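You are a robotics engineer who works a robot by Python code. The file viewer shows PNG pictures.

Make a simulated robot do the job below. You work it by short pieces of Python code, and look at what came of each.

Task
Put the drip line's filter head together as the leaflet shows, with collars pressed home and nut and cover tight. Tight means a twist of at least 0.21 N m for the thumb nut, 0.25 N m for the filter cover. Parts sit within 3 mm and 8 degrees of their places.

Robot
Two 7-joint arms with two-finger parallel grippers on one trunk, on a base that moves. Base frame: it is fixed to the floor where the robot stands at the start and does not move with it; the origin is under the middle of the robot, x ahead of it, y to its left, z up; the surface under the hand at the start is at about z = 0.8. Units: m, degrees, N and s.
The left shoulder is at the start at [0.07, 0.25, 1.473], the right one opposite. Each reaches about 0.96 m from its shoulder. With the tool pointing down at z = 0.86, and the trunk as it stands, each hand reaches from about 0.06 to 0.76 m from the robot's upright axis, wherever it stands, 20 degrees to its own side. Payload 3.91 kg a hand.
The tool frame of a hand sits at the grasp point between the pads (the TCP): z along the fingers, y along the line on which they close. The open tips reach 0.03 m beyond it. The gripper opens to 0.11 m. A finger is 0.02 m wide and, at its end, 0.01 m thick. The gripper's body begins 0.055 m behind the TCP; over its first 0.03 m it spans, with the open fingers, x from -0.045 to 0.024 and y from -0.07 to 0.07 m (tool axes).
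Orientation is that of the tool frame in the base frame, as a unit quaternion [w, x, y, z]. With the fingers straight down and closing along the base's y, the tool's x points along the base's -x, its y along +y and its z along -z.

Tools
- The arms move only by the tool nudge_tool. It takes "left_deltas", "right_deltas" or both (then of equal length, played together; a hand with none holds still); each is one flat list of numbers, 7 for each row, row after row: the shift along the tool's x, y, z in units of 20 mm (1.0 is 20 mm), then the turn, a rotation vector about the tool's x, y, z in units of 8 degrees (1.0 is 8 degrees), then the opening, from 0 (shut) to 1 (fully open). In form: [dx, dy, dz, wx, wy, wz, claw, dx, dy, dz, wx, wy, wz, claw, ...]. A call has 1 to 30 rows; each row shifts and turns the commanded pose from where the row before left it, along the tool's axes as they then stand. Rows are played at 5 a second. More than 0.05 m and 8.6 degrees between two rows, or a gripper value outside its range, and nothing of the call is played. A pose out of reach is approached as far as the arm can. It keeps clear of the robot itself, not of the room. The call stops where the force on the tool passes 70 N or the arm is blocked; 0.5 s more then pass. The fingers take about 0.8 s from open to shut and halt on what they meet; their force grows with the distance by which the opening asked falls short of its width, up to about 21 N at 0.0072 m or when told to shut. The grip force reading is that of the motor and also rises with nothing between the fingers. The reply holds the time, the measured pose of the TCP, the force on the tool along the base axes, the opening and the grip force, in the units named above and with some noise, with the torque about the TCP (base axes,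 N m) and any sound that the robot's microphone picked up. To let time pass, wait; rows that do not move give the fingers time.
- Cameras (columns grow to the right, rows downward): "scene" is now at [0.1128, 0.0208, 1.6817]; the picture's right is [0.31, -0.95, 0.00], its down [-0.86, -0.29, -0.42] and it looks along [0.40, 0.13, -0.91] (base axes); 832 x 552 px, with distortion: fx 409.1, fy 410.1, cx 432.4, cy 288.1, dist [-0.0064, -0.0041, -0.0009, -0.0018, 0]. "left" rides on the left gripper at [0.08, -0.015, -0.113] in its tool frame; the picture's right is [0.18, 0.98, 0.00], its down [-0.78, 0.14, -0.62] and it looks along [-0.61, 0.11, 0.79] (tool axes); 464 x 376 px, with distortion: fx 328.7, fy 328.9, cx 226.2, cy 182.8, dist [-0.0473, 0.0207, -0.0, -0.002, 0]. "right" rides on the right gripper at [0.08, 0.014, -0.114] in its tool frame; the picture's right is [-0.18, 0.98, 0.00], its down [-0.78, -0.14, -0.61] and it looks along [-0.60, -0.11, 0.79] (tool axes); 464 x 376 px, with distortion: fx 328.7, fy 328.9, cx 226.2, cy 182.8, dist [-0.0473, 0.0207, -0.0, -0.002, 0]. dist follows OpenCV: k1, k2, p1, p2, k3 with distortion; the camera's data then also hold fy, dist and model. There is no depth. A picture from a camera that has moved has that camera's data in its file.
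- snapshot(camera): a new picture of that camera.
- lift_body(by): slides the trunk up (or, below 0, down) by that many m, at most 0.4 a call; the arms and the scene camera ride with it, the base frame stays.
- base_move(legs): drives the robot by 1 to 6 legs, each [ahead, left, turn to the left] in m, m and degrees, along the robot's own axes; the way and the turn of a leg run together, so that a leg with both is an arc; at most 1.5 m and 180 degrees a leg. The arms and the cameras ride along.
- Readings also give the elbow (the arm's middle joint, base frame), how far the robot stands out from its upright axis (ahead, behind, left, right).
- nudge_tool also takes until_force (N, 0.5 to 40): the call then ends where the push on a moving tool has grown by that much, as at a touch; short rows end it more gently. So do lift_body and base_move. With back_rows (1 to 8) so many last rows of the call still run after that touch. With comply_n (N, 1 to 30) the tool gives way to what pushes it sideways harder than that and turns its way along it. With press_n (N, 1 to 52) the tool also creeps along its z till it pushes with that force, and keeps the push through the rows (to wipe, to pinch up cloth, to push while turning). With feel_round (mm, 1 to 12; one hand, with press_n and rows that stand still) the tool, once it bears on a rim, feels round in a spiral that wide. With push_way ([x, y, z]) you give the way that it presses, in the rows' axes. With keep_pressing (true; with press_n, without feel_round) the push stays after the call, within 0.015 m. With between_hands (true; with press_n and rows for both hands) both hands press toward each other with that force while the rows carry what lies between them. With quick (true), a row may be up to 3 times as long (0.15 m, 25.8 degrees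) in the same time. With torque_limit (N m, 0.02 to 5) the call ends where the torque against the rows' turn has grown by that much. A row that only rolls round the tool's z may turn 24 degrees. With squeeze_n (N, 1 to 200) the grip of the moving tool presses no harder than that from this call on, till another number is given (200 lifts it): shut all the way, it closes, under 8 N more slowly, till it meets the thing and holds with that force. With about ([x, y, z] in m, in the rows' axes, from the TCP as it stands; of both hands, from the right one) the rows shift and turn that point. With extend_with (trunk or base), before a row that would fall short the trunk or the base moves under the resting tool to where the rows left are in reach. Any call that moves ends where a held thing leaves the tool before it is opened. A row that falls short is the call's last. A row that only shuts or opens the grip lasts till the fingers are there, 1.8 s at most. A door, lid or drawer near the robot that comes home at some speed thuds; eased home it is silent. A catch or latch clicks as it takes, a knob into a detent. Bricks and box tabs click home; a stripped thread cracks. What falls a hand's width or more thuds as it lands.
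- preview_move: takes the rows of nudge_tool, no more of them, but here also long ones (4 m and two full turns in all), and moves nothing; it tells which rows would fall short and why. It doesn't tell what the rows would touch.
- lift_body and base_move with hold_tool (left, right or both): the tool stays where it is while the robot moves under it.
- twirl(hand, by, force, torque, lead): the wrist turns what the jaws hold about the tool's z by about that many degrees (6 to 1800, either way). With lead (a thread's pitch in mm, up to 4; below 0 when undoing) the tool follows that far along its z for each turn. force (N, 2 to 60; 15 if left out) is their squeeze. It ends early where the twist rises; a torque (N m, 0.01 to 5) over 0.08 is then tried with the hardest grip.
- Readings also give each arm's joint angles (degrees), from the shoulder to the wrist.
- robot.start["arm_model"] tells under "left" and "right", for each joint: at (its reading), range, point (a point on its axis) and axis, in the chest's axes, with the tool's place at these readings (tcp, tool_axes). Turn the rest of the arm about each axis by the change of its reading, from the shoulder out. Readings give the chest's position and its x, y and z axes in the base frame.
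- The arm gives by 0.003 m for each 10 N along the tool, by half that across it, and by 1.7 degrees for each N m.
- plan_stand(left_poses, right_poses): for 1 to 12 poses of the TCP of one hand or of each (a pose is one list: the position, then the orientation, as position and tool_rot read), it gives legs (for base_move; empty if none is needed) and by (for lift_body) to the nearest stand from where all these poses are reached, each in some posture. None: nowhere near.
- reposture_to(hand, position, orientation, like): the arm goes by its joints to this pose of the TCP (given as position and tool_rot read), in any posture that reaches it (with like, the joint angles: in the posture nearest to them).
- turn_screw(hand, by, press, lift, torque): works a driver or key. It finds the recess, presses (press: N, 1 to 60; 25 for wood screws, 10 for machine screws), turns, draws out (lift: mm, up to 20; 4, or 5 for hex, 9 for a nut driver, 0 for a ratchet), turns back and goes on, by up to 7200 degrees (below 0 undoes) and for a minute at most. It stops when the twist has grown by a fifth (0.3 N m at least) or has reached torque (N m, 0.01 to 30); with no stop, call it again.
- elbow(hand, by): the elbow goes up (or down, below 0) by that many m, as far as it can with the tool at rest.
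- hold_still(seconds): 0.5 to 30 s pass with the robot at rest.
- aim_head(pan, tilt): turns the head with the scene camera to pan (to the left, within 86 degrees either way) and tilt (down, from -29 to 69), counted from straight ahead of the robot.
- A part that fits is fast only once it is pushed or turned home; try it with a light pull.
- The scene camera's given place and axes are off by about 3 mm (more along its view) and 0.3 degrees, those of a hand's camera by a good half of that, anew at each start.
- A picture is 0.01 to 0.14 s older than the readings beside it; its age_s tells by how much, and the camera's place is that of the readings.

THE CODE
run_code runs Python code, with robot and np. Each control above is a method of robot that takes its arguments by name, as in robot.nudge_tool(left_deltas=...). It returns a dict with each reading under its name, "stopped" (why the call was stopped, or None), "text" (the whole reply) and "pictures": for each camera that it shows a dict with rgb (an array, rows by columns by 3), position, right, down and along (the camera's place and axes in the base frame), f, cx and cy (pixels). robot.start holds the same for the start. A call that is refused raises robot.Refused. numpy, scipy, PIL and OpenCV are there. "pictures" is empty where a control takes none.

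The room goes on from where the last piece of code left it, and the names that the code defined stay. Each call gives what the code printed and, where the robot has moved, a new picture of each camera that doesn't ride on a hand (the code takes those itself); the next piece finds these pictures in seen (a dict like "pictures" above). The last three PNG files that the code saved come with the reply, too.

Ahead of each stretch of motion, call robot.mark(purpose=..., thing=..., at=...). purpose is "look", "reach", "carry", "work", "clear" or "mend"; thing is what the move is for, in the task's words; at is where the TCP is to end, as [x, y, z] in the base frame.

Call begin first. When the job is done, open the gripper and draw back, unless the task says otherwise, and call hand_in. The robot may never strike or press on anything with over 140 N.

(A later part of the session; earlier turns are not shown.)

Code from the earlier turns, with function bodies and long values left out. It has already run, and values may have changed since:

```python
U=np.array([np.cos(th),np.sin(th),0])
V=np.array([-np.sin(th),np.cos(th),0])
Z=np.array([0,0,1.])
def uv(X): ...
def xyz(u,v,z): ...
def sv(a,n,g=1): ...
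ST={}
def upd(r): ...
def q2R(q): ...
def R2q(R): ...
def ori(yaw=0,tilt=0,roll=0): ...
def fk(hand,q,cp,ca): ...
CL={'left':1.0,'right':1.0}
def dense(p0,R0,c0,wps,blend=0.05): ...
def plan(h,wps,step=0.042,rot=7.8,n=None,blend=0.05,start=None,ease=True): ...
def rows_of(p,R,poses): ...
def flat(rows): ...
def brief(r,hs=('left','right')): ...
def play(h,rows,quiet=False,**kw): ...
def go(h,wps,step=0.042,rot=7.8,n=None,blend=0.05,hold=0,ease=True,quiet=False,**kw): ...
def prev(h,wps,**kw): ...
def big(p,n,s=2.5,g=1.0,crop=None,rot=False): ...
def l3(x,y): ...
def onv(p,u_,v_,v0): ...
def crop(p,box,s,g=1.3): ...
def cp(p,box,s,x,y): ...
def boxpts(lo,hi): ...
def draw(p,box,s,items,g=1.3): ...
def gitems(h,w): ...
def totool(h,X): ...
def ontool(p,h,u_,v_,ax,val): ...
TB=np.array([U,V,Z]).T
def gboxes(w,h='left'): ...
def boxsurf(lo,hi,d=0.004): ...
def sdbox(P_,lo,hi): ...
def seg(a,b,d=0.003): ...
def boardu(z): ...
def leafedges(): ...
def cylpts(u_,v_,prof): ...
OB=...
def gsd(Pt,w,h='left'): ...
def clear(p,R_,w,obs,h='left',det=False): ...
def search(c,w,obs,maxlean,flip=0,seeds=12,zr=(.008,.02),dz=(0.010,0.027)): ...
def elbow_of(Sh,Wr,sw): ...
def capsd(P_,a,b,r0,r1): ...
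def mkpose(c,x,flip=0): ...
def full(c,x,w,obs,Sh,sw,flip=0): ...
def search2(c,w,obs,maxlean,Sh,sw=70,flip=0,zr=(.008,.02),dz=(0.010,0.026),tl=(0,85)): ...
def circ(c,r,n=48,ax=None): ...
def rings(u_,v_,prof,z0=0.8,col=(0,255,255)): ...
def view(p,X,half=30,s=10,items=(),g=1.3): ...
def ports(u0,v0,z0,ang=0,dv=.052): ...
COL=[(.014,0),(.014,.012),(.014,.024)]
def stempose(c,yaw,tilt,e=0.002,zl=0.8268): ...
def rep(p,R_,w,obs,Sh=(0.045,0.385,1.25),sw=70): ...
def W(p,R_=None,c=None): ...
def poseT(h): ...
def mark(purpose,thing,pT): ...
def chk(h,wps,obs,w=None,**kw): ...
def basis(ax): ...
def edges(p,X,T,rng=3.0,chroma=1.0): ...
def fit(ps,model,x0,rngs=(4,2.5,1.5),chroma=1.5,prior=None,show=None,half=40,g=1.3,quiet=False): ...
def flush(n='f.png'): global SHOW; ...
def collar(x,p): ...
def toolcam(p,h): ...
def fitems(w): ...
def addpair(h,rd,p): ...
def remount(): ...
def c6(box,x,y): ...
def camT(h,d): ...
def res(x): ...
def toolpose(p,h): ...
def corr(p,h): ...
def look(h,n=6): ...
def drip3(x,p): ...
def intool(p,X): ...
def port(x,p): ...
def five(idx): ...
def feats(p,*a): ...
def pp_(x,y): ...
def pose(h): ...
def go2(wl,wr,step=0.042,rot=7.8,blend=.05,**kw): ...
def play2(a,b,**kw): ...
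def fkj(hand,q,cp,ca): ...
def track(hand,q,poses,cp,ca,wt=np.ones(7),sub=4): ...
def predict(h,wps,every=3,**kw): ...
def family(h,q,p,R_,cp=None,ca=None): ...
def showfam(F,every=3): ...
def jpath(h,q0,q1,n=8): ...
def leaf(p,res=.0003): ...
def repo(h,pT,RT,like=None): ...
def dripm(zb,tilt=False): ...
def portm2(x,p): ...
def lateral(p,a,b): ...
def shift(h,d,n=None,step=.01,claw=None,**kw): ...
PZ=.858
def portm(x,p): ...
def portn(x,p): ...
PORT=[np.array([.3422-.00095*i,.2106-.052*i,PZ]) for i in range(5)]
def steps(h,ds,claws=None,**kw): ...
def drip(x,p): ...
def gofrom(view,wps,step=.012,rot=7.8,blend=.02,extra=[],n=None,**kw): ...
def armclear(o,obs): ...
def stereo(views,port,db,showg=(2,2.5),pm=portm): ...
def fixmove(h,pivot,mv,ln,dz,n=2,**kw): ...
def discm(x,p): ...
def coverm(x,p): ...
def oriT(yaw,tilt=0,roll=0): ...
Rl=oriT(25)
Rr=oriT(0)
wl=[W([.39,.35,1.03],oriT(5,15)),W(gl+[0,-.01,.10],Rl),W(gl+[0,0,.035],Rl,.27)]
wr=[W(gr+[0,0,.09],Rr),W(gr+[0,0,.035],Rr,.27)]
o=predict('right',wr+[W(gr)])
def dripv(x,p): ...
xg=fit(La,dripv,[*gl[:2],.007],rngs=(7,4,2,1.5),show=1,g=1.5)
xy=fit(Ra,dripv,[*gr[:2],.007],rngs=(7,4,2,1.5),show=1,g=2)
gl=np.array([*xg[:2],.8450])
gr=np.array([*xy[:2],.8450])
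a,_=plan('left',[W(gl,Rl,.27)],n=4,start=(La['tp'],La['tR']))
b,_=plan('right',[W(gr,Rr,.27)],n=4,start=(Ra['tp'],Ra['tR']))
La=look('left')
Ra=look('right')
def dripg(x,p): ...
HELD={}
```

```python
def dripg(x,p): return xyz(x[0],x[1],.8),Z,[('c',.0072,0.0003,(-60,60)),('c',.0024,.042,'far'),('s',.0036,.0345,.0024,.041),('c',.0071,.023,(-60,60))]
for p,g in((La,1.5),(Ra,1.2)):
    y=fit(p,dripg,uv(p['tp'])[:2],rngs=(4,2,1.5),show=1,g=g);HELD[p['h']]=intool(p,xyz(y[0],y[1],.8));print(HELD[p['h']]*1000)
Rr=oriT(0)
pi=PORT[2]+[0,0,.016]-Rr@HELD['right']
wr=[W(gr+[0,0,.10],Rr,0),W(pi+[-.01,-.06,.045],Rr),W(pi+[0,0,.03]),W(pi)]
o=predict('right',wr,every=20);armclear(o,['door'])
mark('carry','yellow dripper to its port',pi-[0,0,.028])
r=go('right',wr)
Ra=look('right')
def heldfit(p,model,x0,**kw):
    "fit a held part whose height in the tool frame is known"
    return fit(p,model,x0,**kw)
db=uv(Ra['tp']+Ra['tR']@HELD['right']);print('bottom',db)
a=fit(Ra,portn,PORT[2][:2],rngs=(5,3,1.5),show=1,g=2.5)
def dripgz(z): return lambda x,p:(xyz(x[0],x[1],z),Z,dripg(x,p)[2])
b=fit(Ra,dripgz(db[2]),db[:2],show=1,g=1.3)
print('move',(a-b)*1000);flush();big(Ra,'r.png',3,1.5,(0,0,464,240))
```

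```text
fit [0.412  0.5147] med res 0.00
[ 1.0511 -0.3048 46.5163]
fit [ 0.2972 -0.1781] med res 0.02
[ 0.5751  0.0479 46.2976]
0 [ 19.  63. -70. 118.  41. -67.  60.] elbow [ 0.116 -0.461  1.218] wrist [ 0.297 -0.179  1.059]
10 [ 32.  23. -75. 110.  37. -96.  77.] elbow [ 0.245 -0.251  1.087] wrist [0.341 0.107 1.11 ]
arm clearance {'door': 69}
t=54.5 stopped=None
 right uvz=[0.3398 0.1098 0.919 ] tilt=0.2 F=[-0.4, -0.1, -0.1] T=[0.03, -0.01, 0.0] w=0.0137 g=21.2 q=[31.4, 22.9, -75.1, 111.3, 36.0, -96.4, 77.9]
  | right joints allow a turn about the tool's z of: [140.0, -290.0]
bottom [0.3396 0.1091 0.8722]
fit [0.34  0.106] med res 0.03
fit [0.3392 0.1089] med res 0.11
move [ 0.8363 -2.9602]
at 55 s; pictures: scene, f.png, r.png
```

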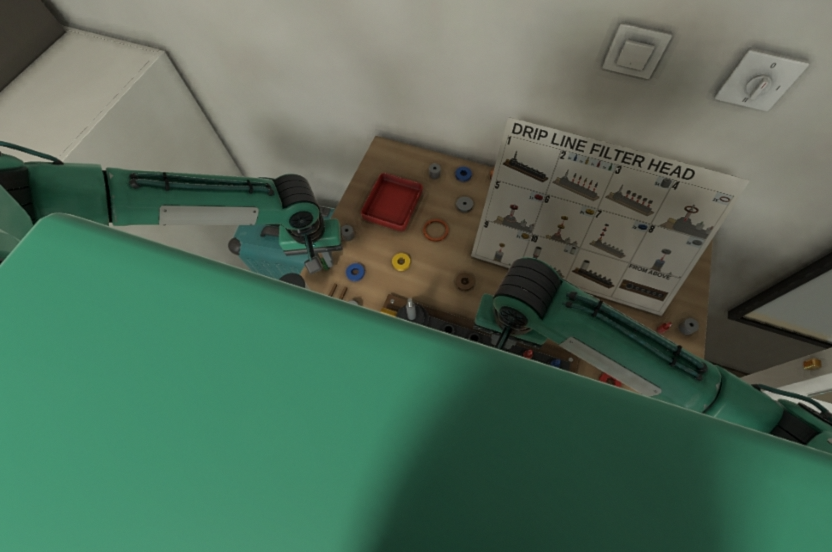

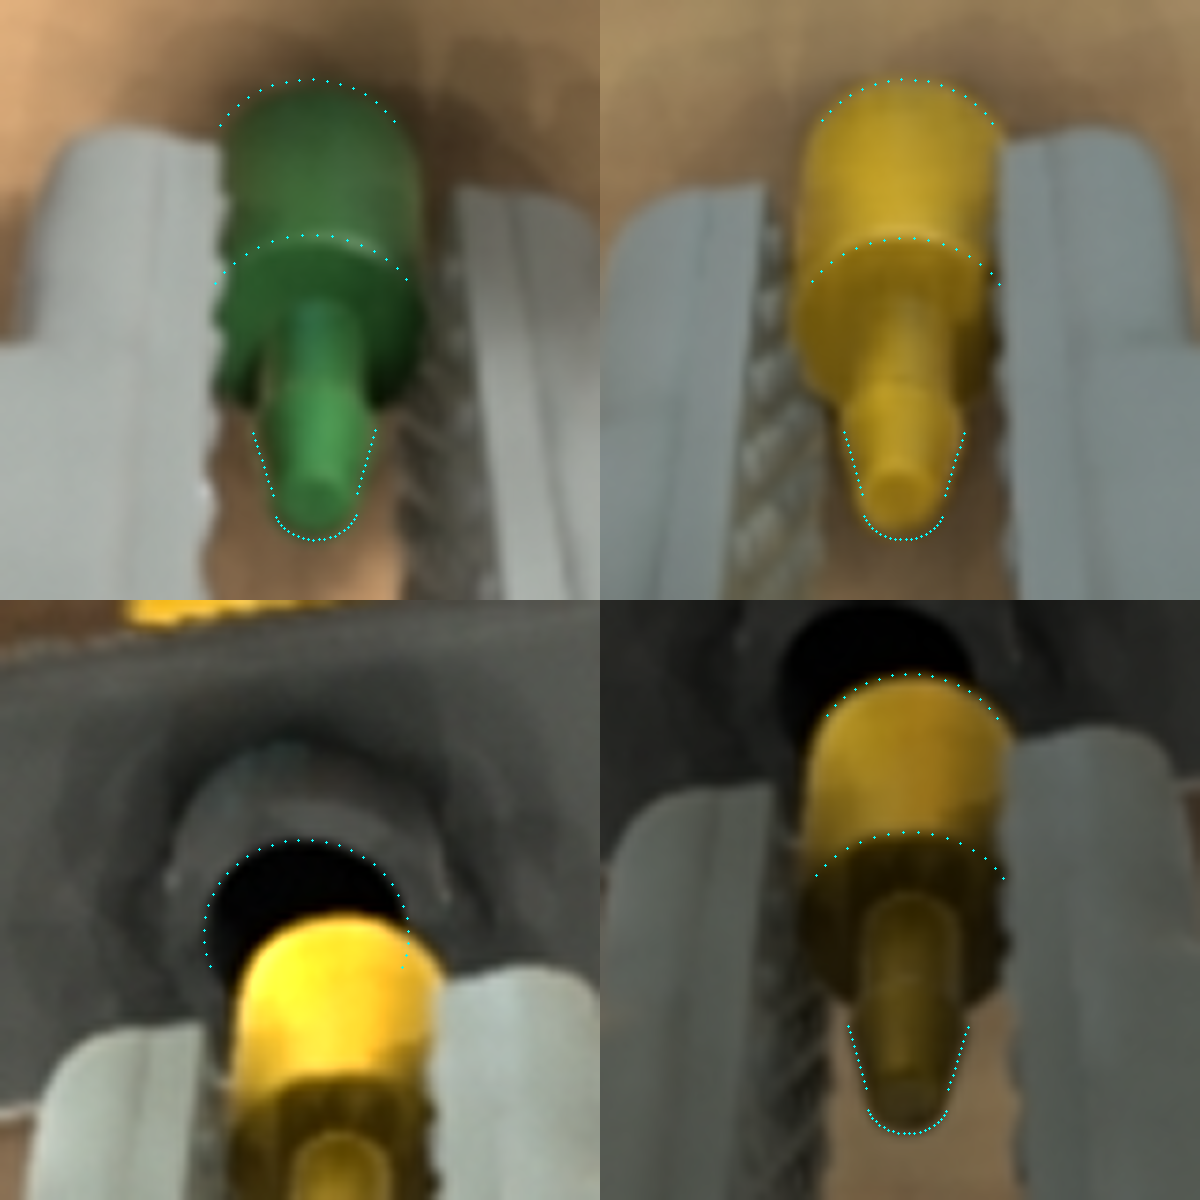

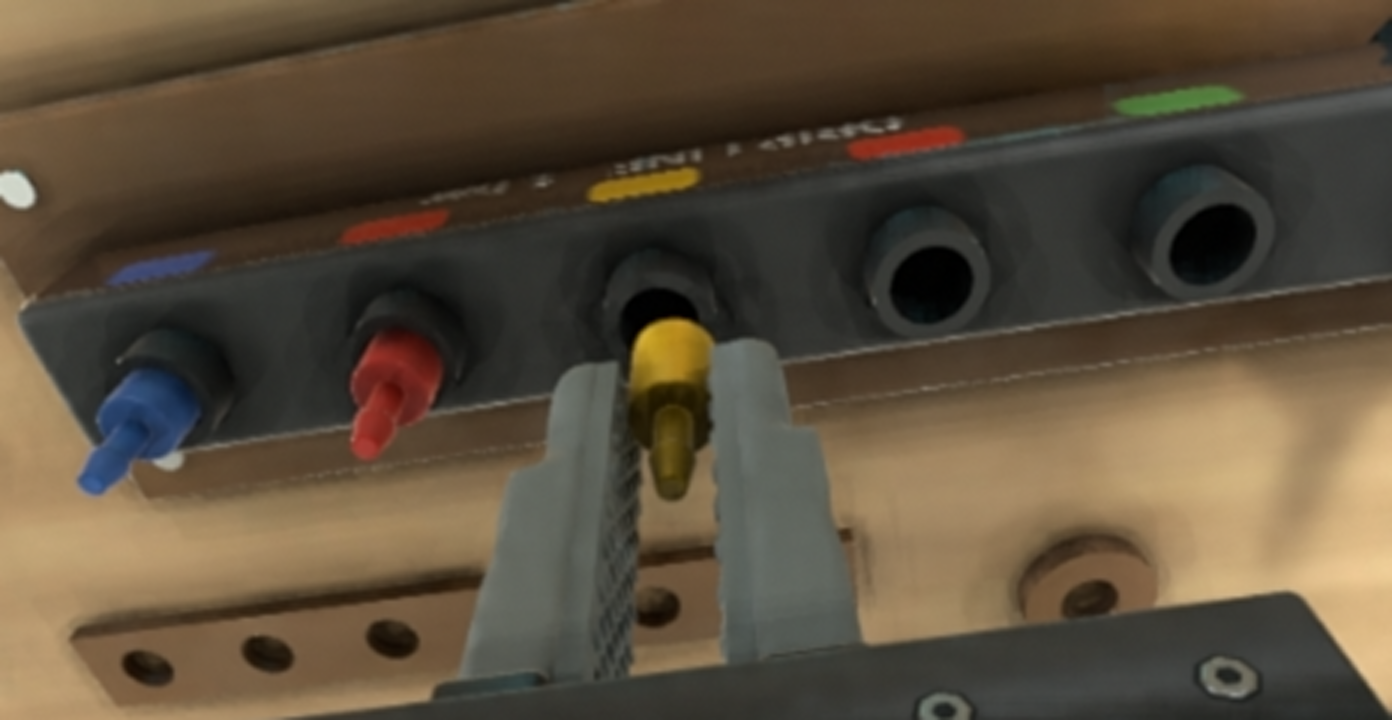

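```python
def rowm(idx,part=()):
    def m(x,p): return [(xyz(x[0]+i*x[3],x[1]-i*.052,x[2]),Z,[('c',.0078,0,(-70,70) if i in part else 'all')]) for i in idx]
    return m
x=fit(Ra,rowm([0,1,2],[2]),[.342,.210,.858,-.001])
r=shift('right',[.0008,-.003,-.009],n=2)
Ra=look('right')
x=fit(Ra,rowm([0,1]),[.342,.210,.858,-.001],show=1,g=2.5)
def portv(x,p): return xyz(x[0],x[1],PZ),Z,[('c',.0078,0,(-60,60)),('c',.011,-.012,(-60,60))]
a=fit(Ra,portv,PORT[2][:2],rngs=(3,2,1.5),show=1,g=2.5)
db=uv(Ra['tp']+Ra['tR']@HELD['right']);print('bottom',db,'port from row',x[0]+2*x[3],x[1]-.104,x[2])
flush()
```

```text
fit [ 0.3424  0.2098  0.856  -0.0008] med res 0.04
t=55.4 stopped=None
 right uvz=[0.3414 0.1066 0.9113] tilt=0.2 F=[-0.4, 0.3, 0.3] T=[-0.03, 0.0, 0.0] w=0.0137 g=20.5 q=[31.1, 23.4, -75.2, 110.5, 35.8, -95.2, 77.1]
  | right joints allow a turn about the tool's z of: [150.0, -290.0]
fit [ 0.3422  0.2108  0.8569 -0.0008] med res 0.05
fit [0.34  0.107] med res 0.06
bottom [0.3415 0.1064 0.8652] port from row 0.340525937213789 0.10682138960881553 0.8568727948353307
at 55 s; pictures: scene, f.png
```

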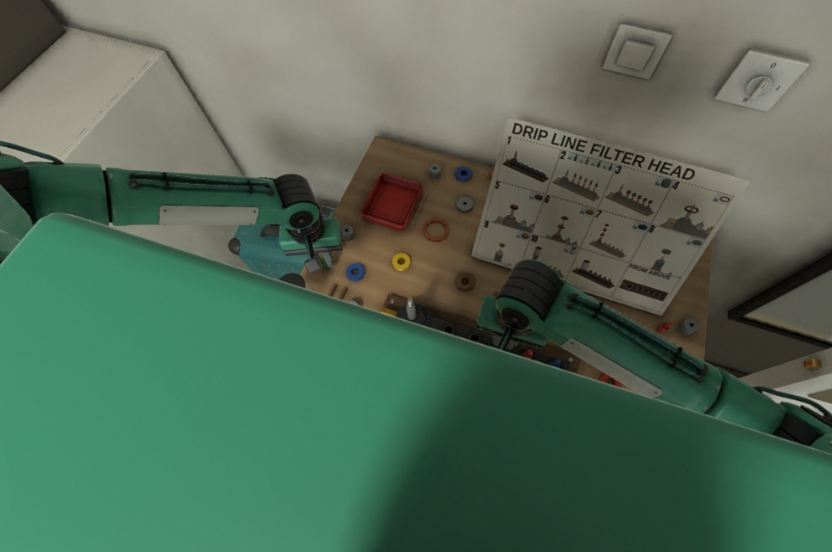

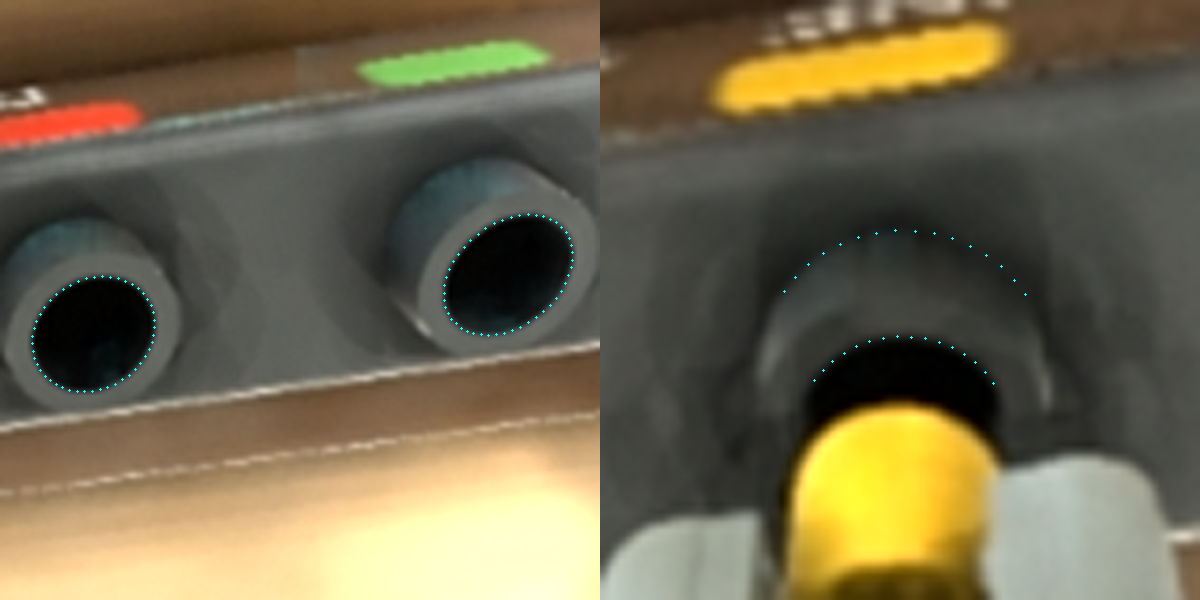

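```python
r=steps('right',[[-.0005,.0004,-.004]]+[[0,0,-.004]]*3+[[0,0,-.002]]*4,until_force=4)
Ra=look('right');print(uv(Ra['tp']+Ra['tR']@HELD['right']))
big(Ra,'r.png',5,1.8,(100,60,340,200))
```

```text
t=57.5 stopped=stopped in row 8 (right hand): the force on the tool changed by as much as was asked; the commanded pose now lies on the row's line, as far along as the tool got
 right uvz=[0.3397 0.1076 0.8913] tilt=0.2 F=[0.2, -0.7, 0.0] T=[0.0, -0.05, 0.0] w=0.0132 g=21.2 q=[30.0, 23.1, -75.9, 108.1, 34.3, -92.9, 76.4]
  | right joints allow a turn about the tool's z of: [150.0, -290.0]
  | stopped in row 8 (right hand): the force on the tool changed by as much as was asked; the commanded pose now lies on the row's line, as far along as the tool got
[0.3388 0.1083 0.8446]
at 57 s; pictures: scene, r.png
```

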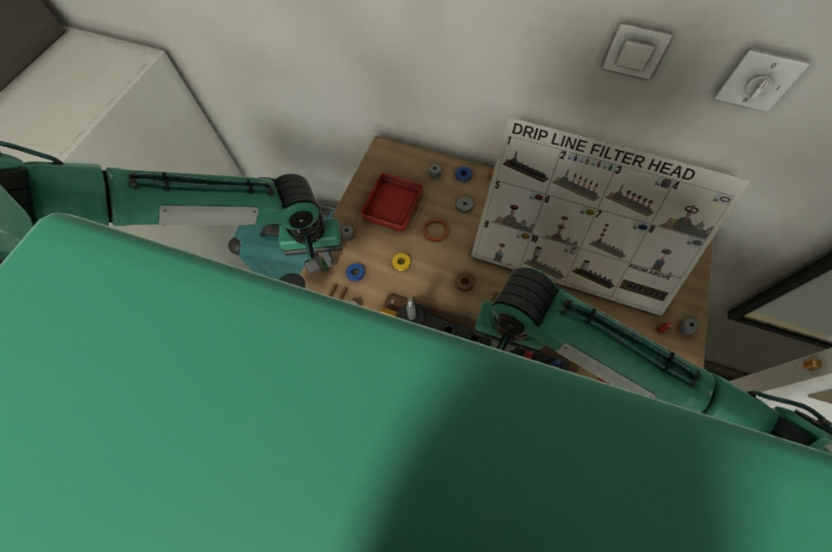

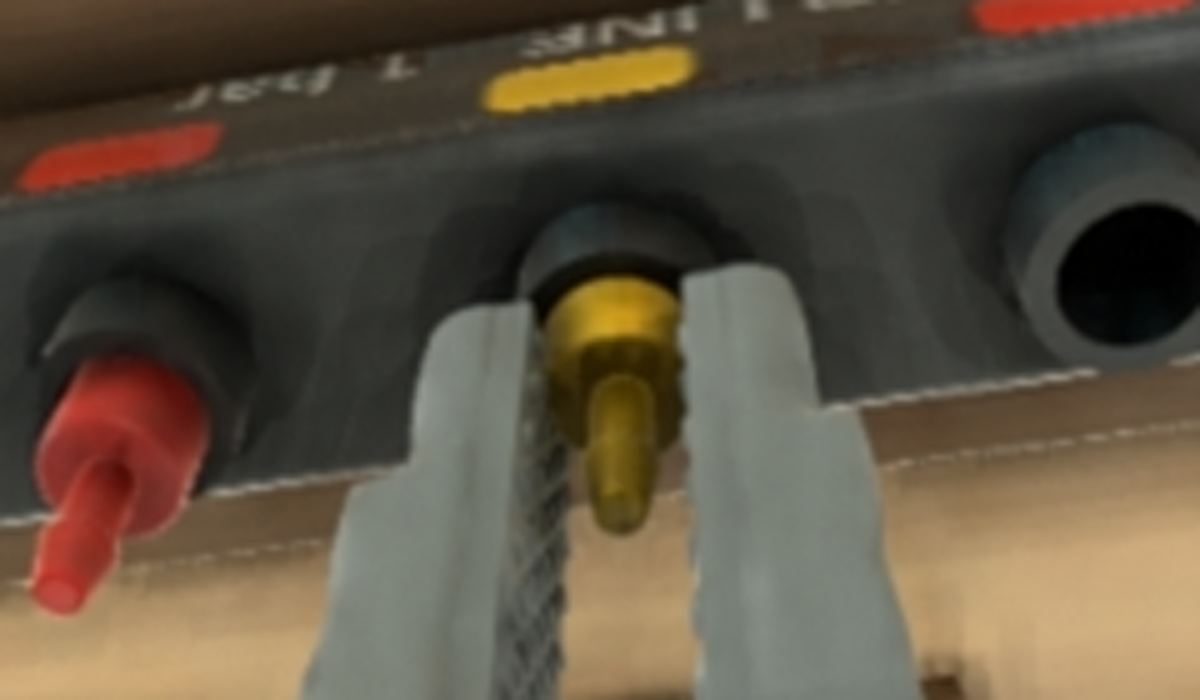

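```python
OB['collarB']=cylpts(.521,-.247,COL);OB['nut']=cylpts(.433,-.164,[(.016,.012)])
pr,Rr0=poseT('right');pl_,Rl0=poseT('left')
gr=np.array([.500,-.203,.8445]);Rr=oriT(-30)
wr=[W(pr+[0,0,.05],Rr0,.25),W(gr+[-.03,.05,.10],Rr),W(gr+[0,0,.035],Rr,.25)]
o=predict('right',wr+[W(gr)]);armclear(o,['door','leaf']);CL['right']=.25;chk('right',wr+[W(gr)],['collarB','nut','door']);CL['right']=0
Rl=oriT(0);pi=PORT[0]+[0,0,.016]-Rl@HELD['left']
wl=[W(pl_+[0,0,.10],Rl0,0),W([.41,.36,1.0],oriT(10)),W(pi+[.01,.02,.09],Rl),W(pi+[0,0,.03]),W(pi)]
o=predict('left',wl);armclear(o,['spindle','cover']);chk('left',wl+[W(pi-[0,0,.028])],['spindle','cover'],w=.014)
```

```text
0 [ 31.  23. -75. 110.  36. -96.  77.] elbow [ 0.244 -0.25   1.084] wrist [0.339 0.108 1.104]
3 [ 32.  35. -66. 114.  43. -95.  78.] elbow [ 0.231 -0.324  1.118] wrist [0.387 0.012 1.132]
6 [ 31.  45. -57. 109.  50. -88.  76.] elbow [ 0.206 -0.384  1.157] wrist [ 0.444 -0.101  1.134]
9 [ 30.  48. -55.  93.  53. -78.  67.] elbow [ 0.197 -0.397  1.166] wrist [ 0.495 -0.195  1.08 ]
11 [ 29.  45. -56.  86.  52. -73.  63.] elbow [ 0.198 -0.384  1.152] wrist [ 0.5   -0.203  1.035]
arm clearance {'door': 14, 'leaf': 107}
clearance {'table': 14.5, 'leaf': 22.1, 'collarB': 16.5}
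0 [ 43.  62. -84. 101.  59. -60.  71.] elbow [0.185 0.732 1.253] wrist [0.415 0.515 1.059]
3 [ 49.  63. -82. 115.  61. -73.  74.] elbow [0.196 0.736 1.276] wrist [0.413 0.462 1.155]
6 [ 53.  51. -83. 120.  59. -83.  79.] elbow [0.261 0.684 1.243] wrist [0.401 0.345 1.19 ]
9 [ 53.  35. -87. 123.  55. -91.  87.] elbow [0.315 0.602 1.199] wrist [0.354 0.234 1.192]
12 [ 47.  31. -92. 114.  47. -84.  86.] elbow [0.303 0.576 1.162] wrist [0.343 0.211 1.111]
arm clearance {'spindle': 136, 'cover': 121}
clearance {'table': 24.7, 'spindle': 17.3, 'cover': 28.2}
at 57 s; pictures: none, as the robot has not moved
```

```python
F=family('right',[29,45,-56,86,52,-73,63],TB@(gr+[0,0,.04]),TB@Rr)
for i,(q,pts,m) in enumerate(F):
    if m>0 and i%2==0 and pts[3][2]<1.2: print(i,np.round(q),'elbow',np.round(pts[3],3),'margin %.0f'%m,end=' ');armclear([(q,pts)],['door'])
```

```text
42 [ 35.  50. -62.  91.  56. -74.  68.] elbow [ 0.21  -0.405  1.185] margin 41 arm clearance {'door': 5}
44 [ 31.  48. -55.  91.  53. -77.  65.] elbow [ 0.198 -0.397  1.167] margin 38 arm clearance {'door': 11}
46 [ 26.  45. -48.  91.  50. -81.  63.] elbow [ 0.186 -0.387  1.148] margin 34 arm clearance {'door': 19}
48 [ 22.  43. -41.  91.  47. -84.  60.] elbow [ 0.175 -0.373  1.128] margin 31 arm clearance {'door': 27}
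50 [ 19.  39. -34.  91.  43. -87.  57.] elbow [ 0.165 -0.357  1.109] margin 28 arm clearance {'door': 36}
52 [ 16.  36. -28.  91.  39. -90.  53.] elbow [ 0.155 -0.337  1.091] margin 25 arm clearance {'door': 45}
54 [ 14.  32. -22.  91.  34. -93.  49.] elbow [ 0.147 -0.315  1.073] margin 22 arm clearance {'door': 55}
56 [ 12.  27. -16.  91.  30. -95.  45.] elbow [ 0.14  -0.291  1.057] margin 20 arm clearance {'door': 65}
58 [ 11.  23. -11.  91.  25. -98.  41.] elbow [ 0.136 -0.264  1.044] margin 17 arm clearance {'door': 76}
60 [ 10.  18.  -6.  91.  19. -99.  36.] elbow [ 0.133 -0.236  1.032] margin 16 arm clearance {'door': 86}
62 [  10.   14.   -1.   91.   14. -101.   31.] elbow [ 0.133 -0.206  1.024] margin 14 arm clearance {'door': 96}
64 [  10.    9.    4.   91.    8. -102.   26.] elbow [ 0.135 -0.177  1.018] margin 13 arm clearance {'door': 104}
66 [  11.    5.    9.   91.    3. -102.   21.] elbow [ 0.139 -0.147  1.015] margin 13 arm clearance {'door': 109}
68 [  12.    0.   13.   91.   -3. -102.   16.] elbow [ 0.144 -0.117  1.015] margin 13 arm clearance {'door': 114}
70 [  13.   -4.   18.   91.   -8. -102.   11.] elbow [ 0.152 -0.088  1.018] margin 13 arm clearance {'door': 117}
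72 [  14.   -9.   23.   91.  -14. -101.    6.] elbow [ 0.162 -0.06   1.023] margin 14 arm clearance {'door': 118}
74 [  16.  -13.   28.   91.  -19. -100.    2.] elbow [ 0.173 -0.034  1.031] margin 10 arm clearance {'door': 119}
76 [ 19. -16.  34.  91. -24. -98.  -3.] elbow [ 0.186 -0.009  1.042] margin 7 arm clearance {'door': 119}
78 [ 22. -20.  39.  91. -29. -96.  -7.] elbow [0.2   0.013 1.055] margin 3 arm clearance {'door': 119}
at 57 s; pictures: none, as the robot has not moved
```

```python
mark('clear','yellow dripper',pr+[0,0,.07])
rows,_=plan('right',[W(pr+[0,0,.03],Rr0,.25),W(pr+[.015,-.02,.075],Rr0,.25)],blend=.02)
for w_ in rows: w_[6]=.25
r=play('right',[[0,0,0,0,0,0,.25]]+rows)
F=family('right',[15,34,-25,91,36,-92,51],TB@(gr+[0,0,.04]),TB@Rr);like=F[44][0];print(like)
jpath('right',ST['right_joint angles'],like)
```

```text
t=59.4 stopped=None
 right uvz=[0.3555 0.0854 0.9647] tilt=0.2 F=[-0.3, 0.1, -1.1] T=[0.02, 0.0, 0.01] w=0.0274 g=0.0 q=[33.5, 25.8, -70.7, 116.4, 40.5, -101.0, 76.6]
  | right joints allow a turn about the tool's z of: [120.0, -290.0]
[ 14.9499  33.5    -24.7637  91.0705  36.3341 -91.5047  51.1662]
code34:28: RuntimeWarning: invalid value encountered in arccos
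  print('tcp',np.round(uv(t),3),'tilt %.0f'%np.degrees(np.arccos(-Rt[2,2])),'elbow',np.round(uv(pts[3]),3))
tcp [0.353 0.084 0.965] tilt nan elbow [ 0.254 -0.269  1.099]
tcp [0.387 0.062 0.956] tilt 1 elbow [ 0.24  -0.277  1.094]
tcp [0.418 0.033 0.946] tilt 1 elbow [ 0.226 -0.285  1.09 ]
tcp [ 0.446 -0.003  0.934] tilt 1 elbow [ 0.211 -0.293  1.086]
tcp [ 0.469 -0.046  0.922] tilt 1 elbow [ 0.196 -0.301  1.084]
tcp [ 0.486 -0.094  0.909] tilt 1 elbow [ 0.181 -0.309  1.082]
tcp [ 0.496 -0.147  0.897] tilt 1 elbow [ 0.166 -0.317  1.081]
tcp [ 0.5   -0.203  0.885] tilt nan elbow [ 0.15  -0.326  1.081]
at 59 s; pictures: scene
```

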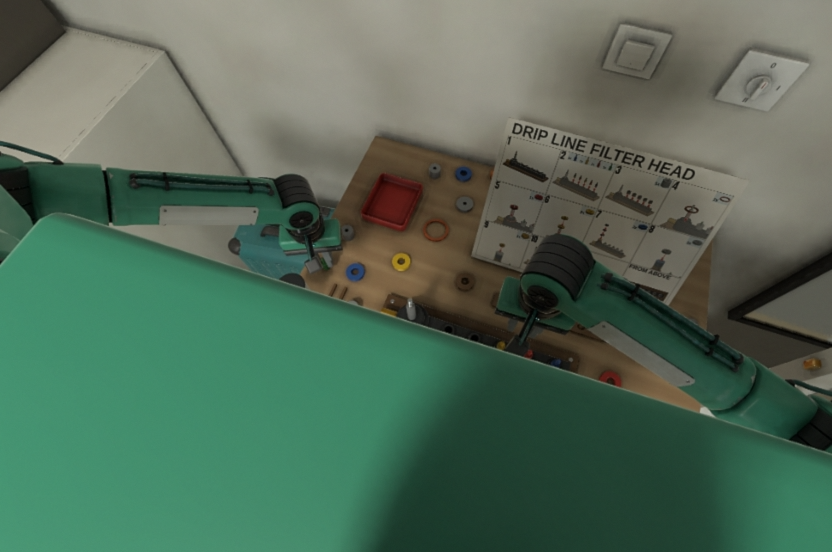

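```python
mark('reach','second red dripper',gr)
r=repo('right',gr+[0,0,.04],Rr,like)
mark('carry','green dripper to its port',pi-[0,0,.028])
r=go('left',wl)
La=look('left');Ra=look('right')
xr=fit(Ra,dripv,[*gr[:2],.007],rngs=(7,4,2,1.5),show=1,g=1.5)
db=uv(La['tp']+La['tR']@HELD['left']);print('bottom',db)
x=fit(La,rowm([0,1],[0]),[.342,.210,.858,-.001],rngs=(6,3,1.5),show=1,g=2.5,prior=[1,1,.002,.0002])
a=fit(La,portv,x[:2],rngs=(3,2,1.5),show=1,g=2.5)
b=fit(La,dripgz(db[2]),db[:2],show=1,g=1.6)
print('move',(a-b)*1000);flush();big(La,'l.png',3,1.5,(0,0,464,240))
```

```text
t=61.4 stopped=None
 right uvz=[ 0.5003 -0.2039  0.8845] tilt=0.1 F=[-0.6, 0.4, -0.2] T=[-0.01, 0.0, 0.01] w=0.0274 g=0.0 q=[14.3, 33.5, -24.0, 91.7, 36.1, -91.7, 50.9]
elbow [ 0.1471 -0.3252  1.0811]
t=64.6 stopped=None
 left uvz=[0.34   0.2103 0.9225] tilt=0.2 F=[-0.5, 0.3, -0.9] T=[-0.01, -0.01, 0.0] w=0.0134 g=21.0 q=[47.0, 31.0, -91.9, 115.1, 46.1, -84.4, 86.7]
  | left joints allow a turn about the tool's z of: [290.0, -150.0]
fit [ 0.4986 -0.2026  0.0069] med res 0.10
bottom [0.3393 0.21   0.8762]
fit [ 0.3416  0.211   0.8574 -0.0009] med res 0.10
fit [0.3413 0.211 ] med res 0.07
fit [0.3389 0.2102] med res 0.09
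move [2.3326 0.7743]
at 65 s; pictures: scene, f.png, l.png
```

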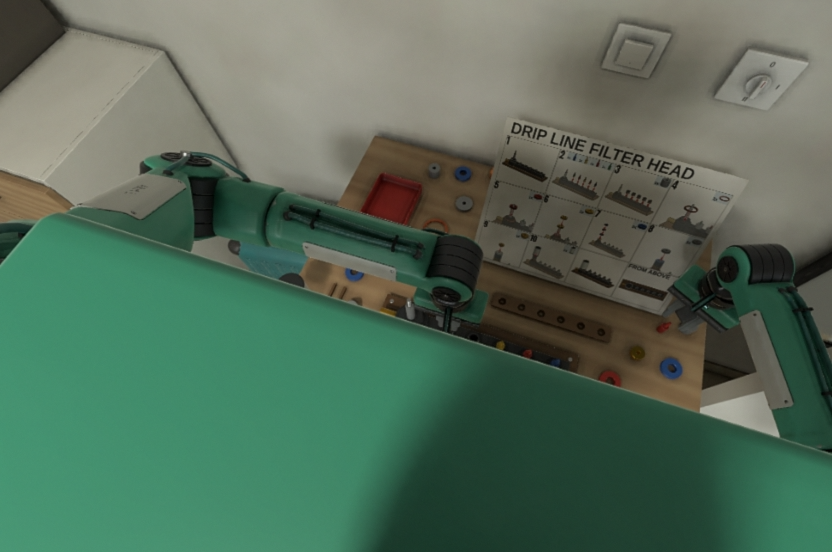

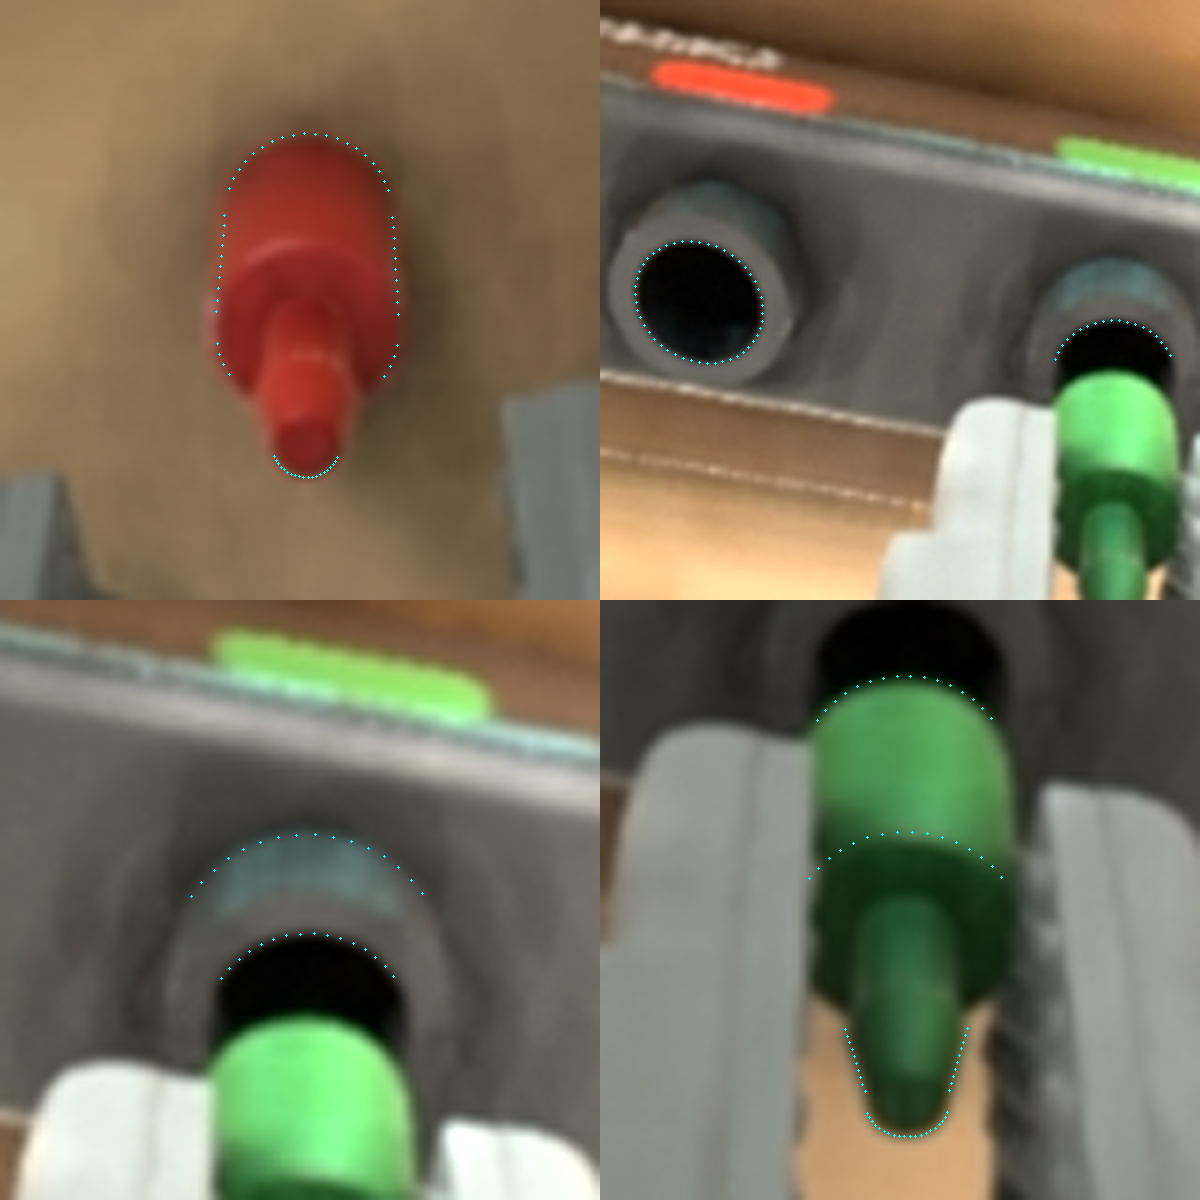

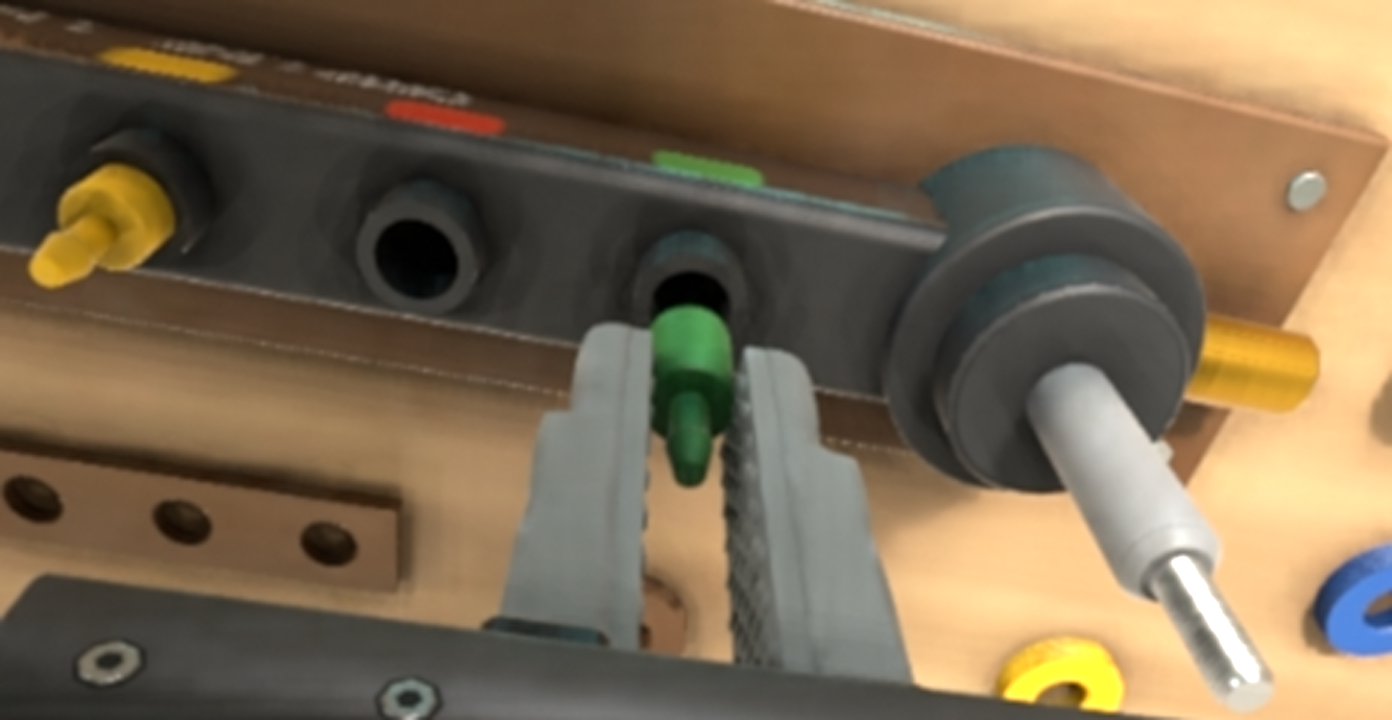

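```python
Lsp=La
r=shift('left',[.0022,.0008,-.011],n=2)
La=look('left');Lsp2=La
db=uv(La['tp']+La['tR']@HELD['left'])
x=fit(La,rowm([0,1],[0]),[.342,.210,.858,-.001],rngs=(3,2,1.5),show=1,g=2.5,prior=[1,1,.002,.0002])
b=fit(La,dripgz(db[2]),db[:2],show=1,g=1.6)
mv=x[:2]-(b+db[:2])/2;print('bottom',db,'move',mv*1000);flush()
if np.abs(mv).max()<.0018:
    r=steps('left',[[mv[0],mv[1],-.004]]+[[0,0,-.004]]*3+[[0,0,-.002]]*4,until_force=4)
    La=look('left');print(uv(La['tp']+La['tR']@HELD['left']));big(La,'l.png',3,1.5,(0,0,464,240))
```

```text
t=66.1 stopped=None
 left uvz=[0.3429 0.2109 0.9096] tilt=0.2 F=[0.9, -0.2, 0.2] T=[-0.01, 0.0, -0.01] w=0.0134 g=21.1 q=[46.3, 30.9, -92.2, 113.5, 45.3, -83.2, 85.9]
  | left joints allow a turn about the tool's z of: [290.0, -150.0]
fit [ 0.3418  0.2109  0.8563 -0.0008] med res 0.05
fit [0.3412 0.2113] med res 0.11
bottom [0.3416 0.2111 0.8635] move [ 0.3627 -0.357 ]
t=67.3 stopped=stopped in row 3 (left hand): the force on the tool changed by as much as was asked; the commanded pose now lies on the row's line, as far along as the tool got
 left uvz=[0.3438 0.2124 0.9048] tilt=0.2 F=[0.4, -0.4, -0.3] T=[0.04, 0.0, 0.01] w=0.0134 g=20.8 q=[45.9, 30.9, -92.2, 112.7, 45.0, -82.6, 85.5]
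  | left joints allow a turn about the tool's z of: [290.0, -150.0]
  | stopped in row 3 (left hand): the force on the tool changed by as much as was asked; the commanded pose now lies on the row's line, as far along as the tool got
[0.3429 0.2116 0.8591]
at 67 s; pictures: scene, f.png, l.png
```

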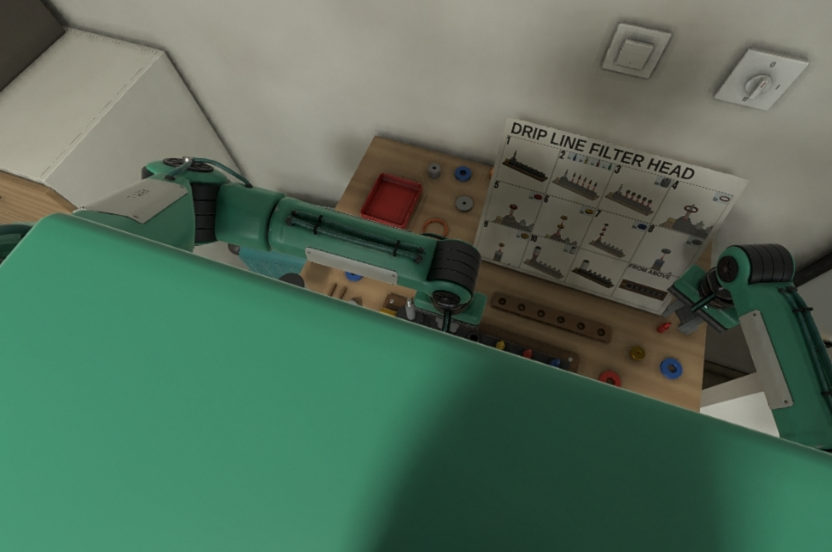

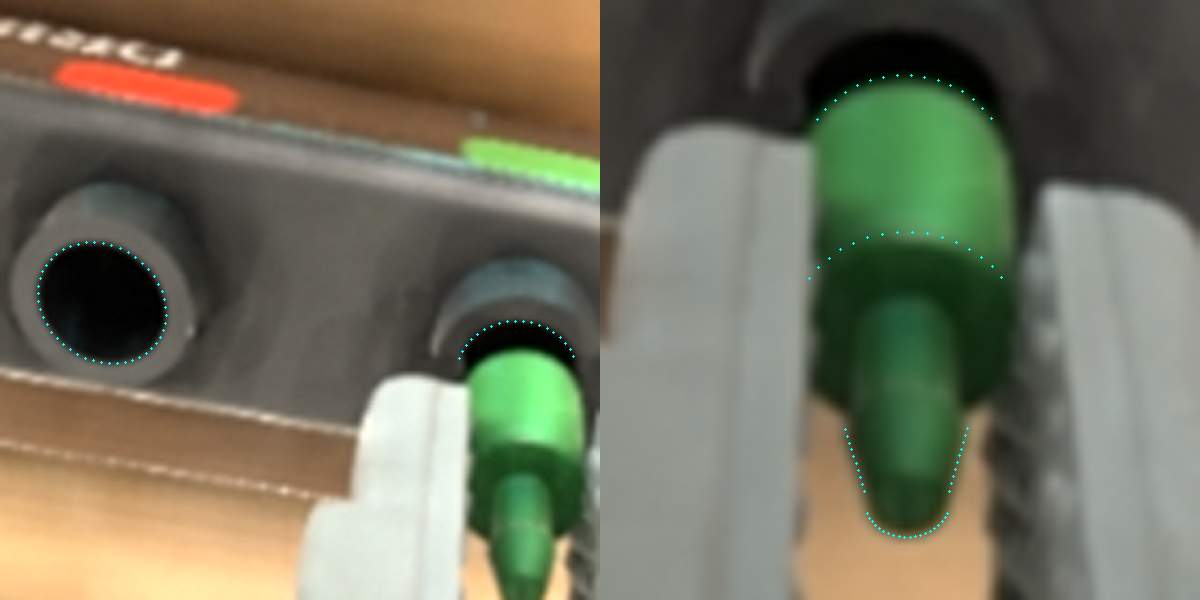

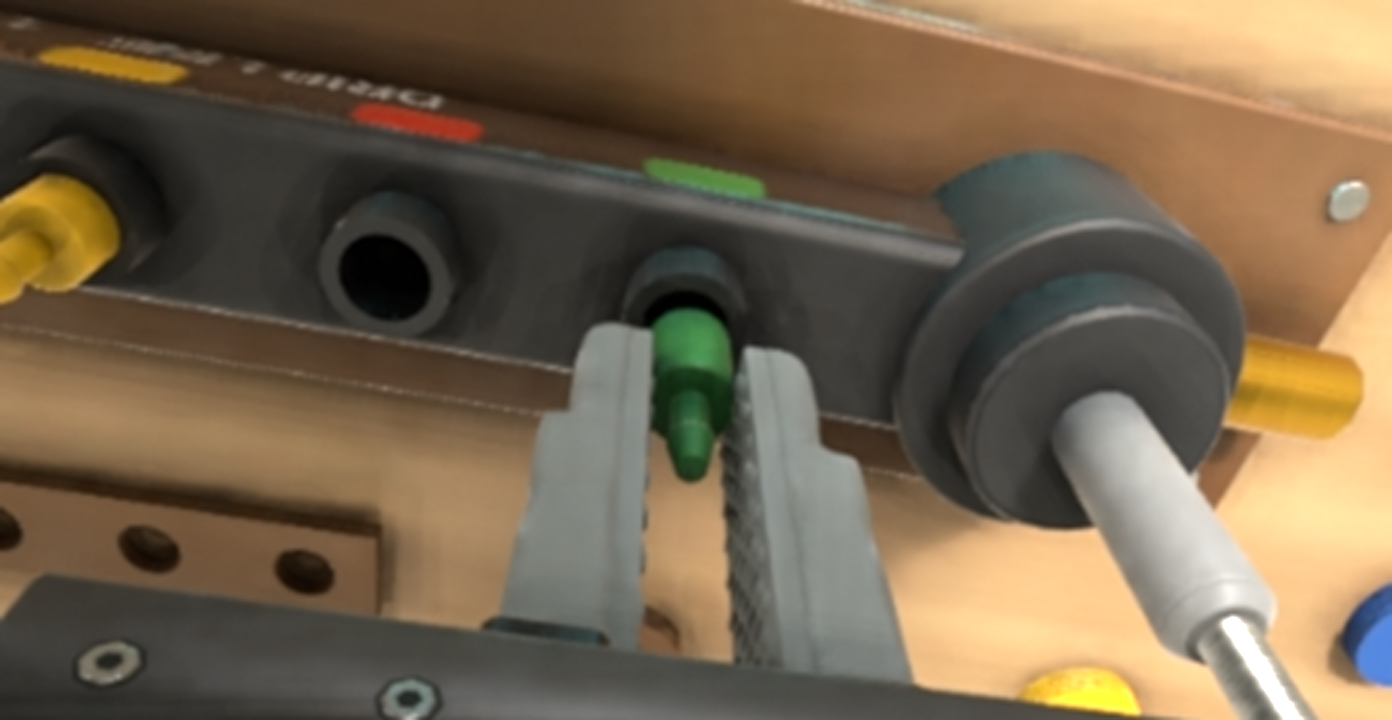

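```python
x=fit(La,rowm([0,1],[0]),[.342,.210,.858,-.001],rngs=(2,1.5,1.5),show=1,g=2.5,prior=[1,1,.002,.0002])
def driplean(z):
    def m(x,p):
        ax=Z+U*x[2]*10+V*x[3]*10;ax/=np.linalg.norm(ax)
        return xyz(x[0],x[1],z),ax,[('c',.0072,0.0003,(-60,60)),('c',.0024,.042,'far'),('s',.0036,.0345,.0024,.041),('c',.0071,.023,(-60,60))]
    return m
for p,z in((Lsp2,.8635),(La,x[2]+.0005)):
    b=fit(p,driplean(z),[.3425,.211,0,0],show=1,g=2,half=30);print(np.degrees(b[2:]*10))
flush()
sv(np.hstack([crop(Lsp2,(200,70,260,170),10,2.2),crop(La,(200,70,260,170),10,2.2)]),'a.png')
```

```text
fit [ 0.342   0.2108  0.8573 -0.0009] med res 0.04
fit [ 0.3417  0.2113 -0.0013  0.0001] med res 0.05
[-0.7527  0.0389]
fit [ 0.3443  0.2119 -0.0042 -0.0001] med res 0.06
[-2.3863 -0.0636]
at 67 s; pictures: f.png, a.png
```

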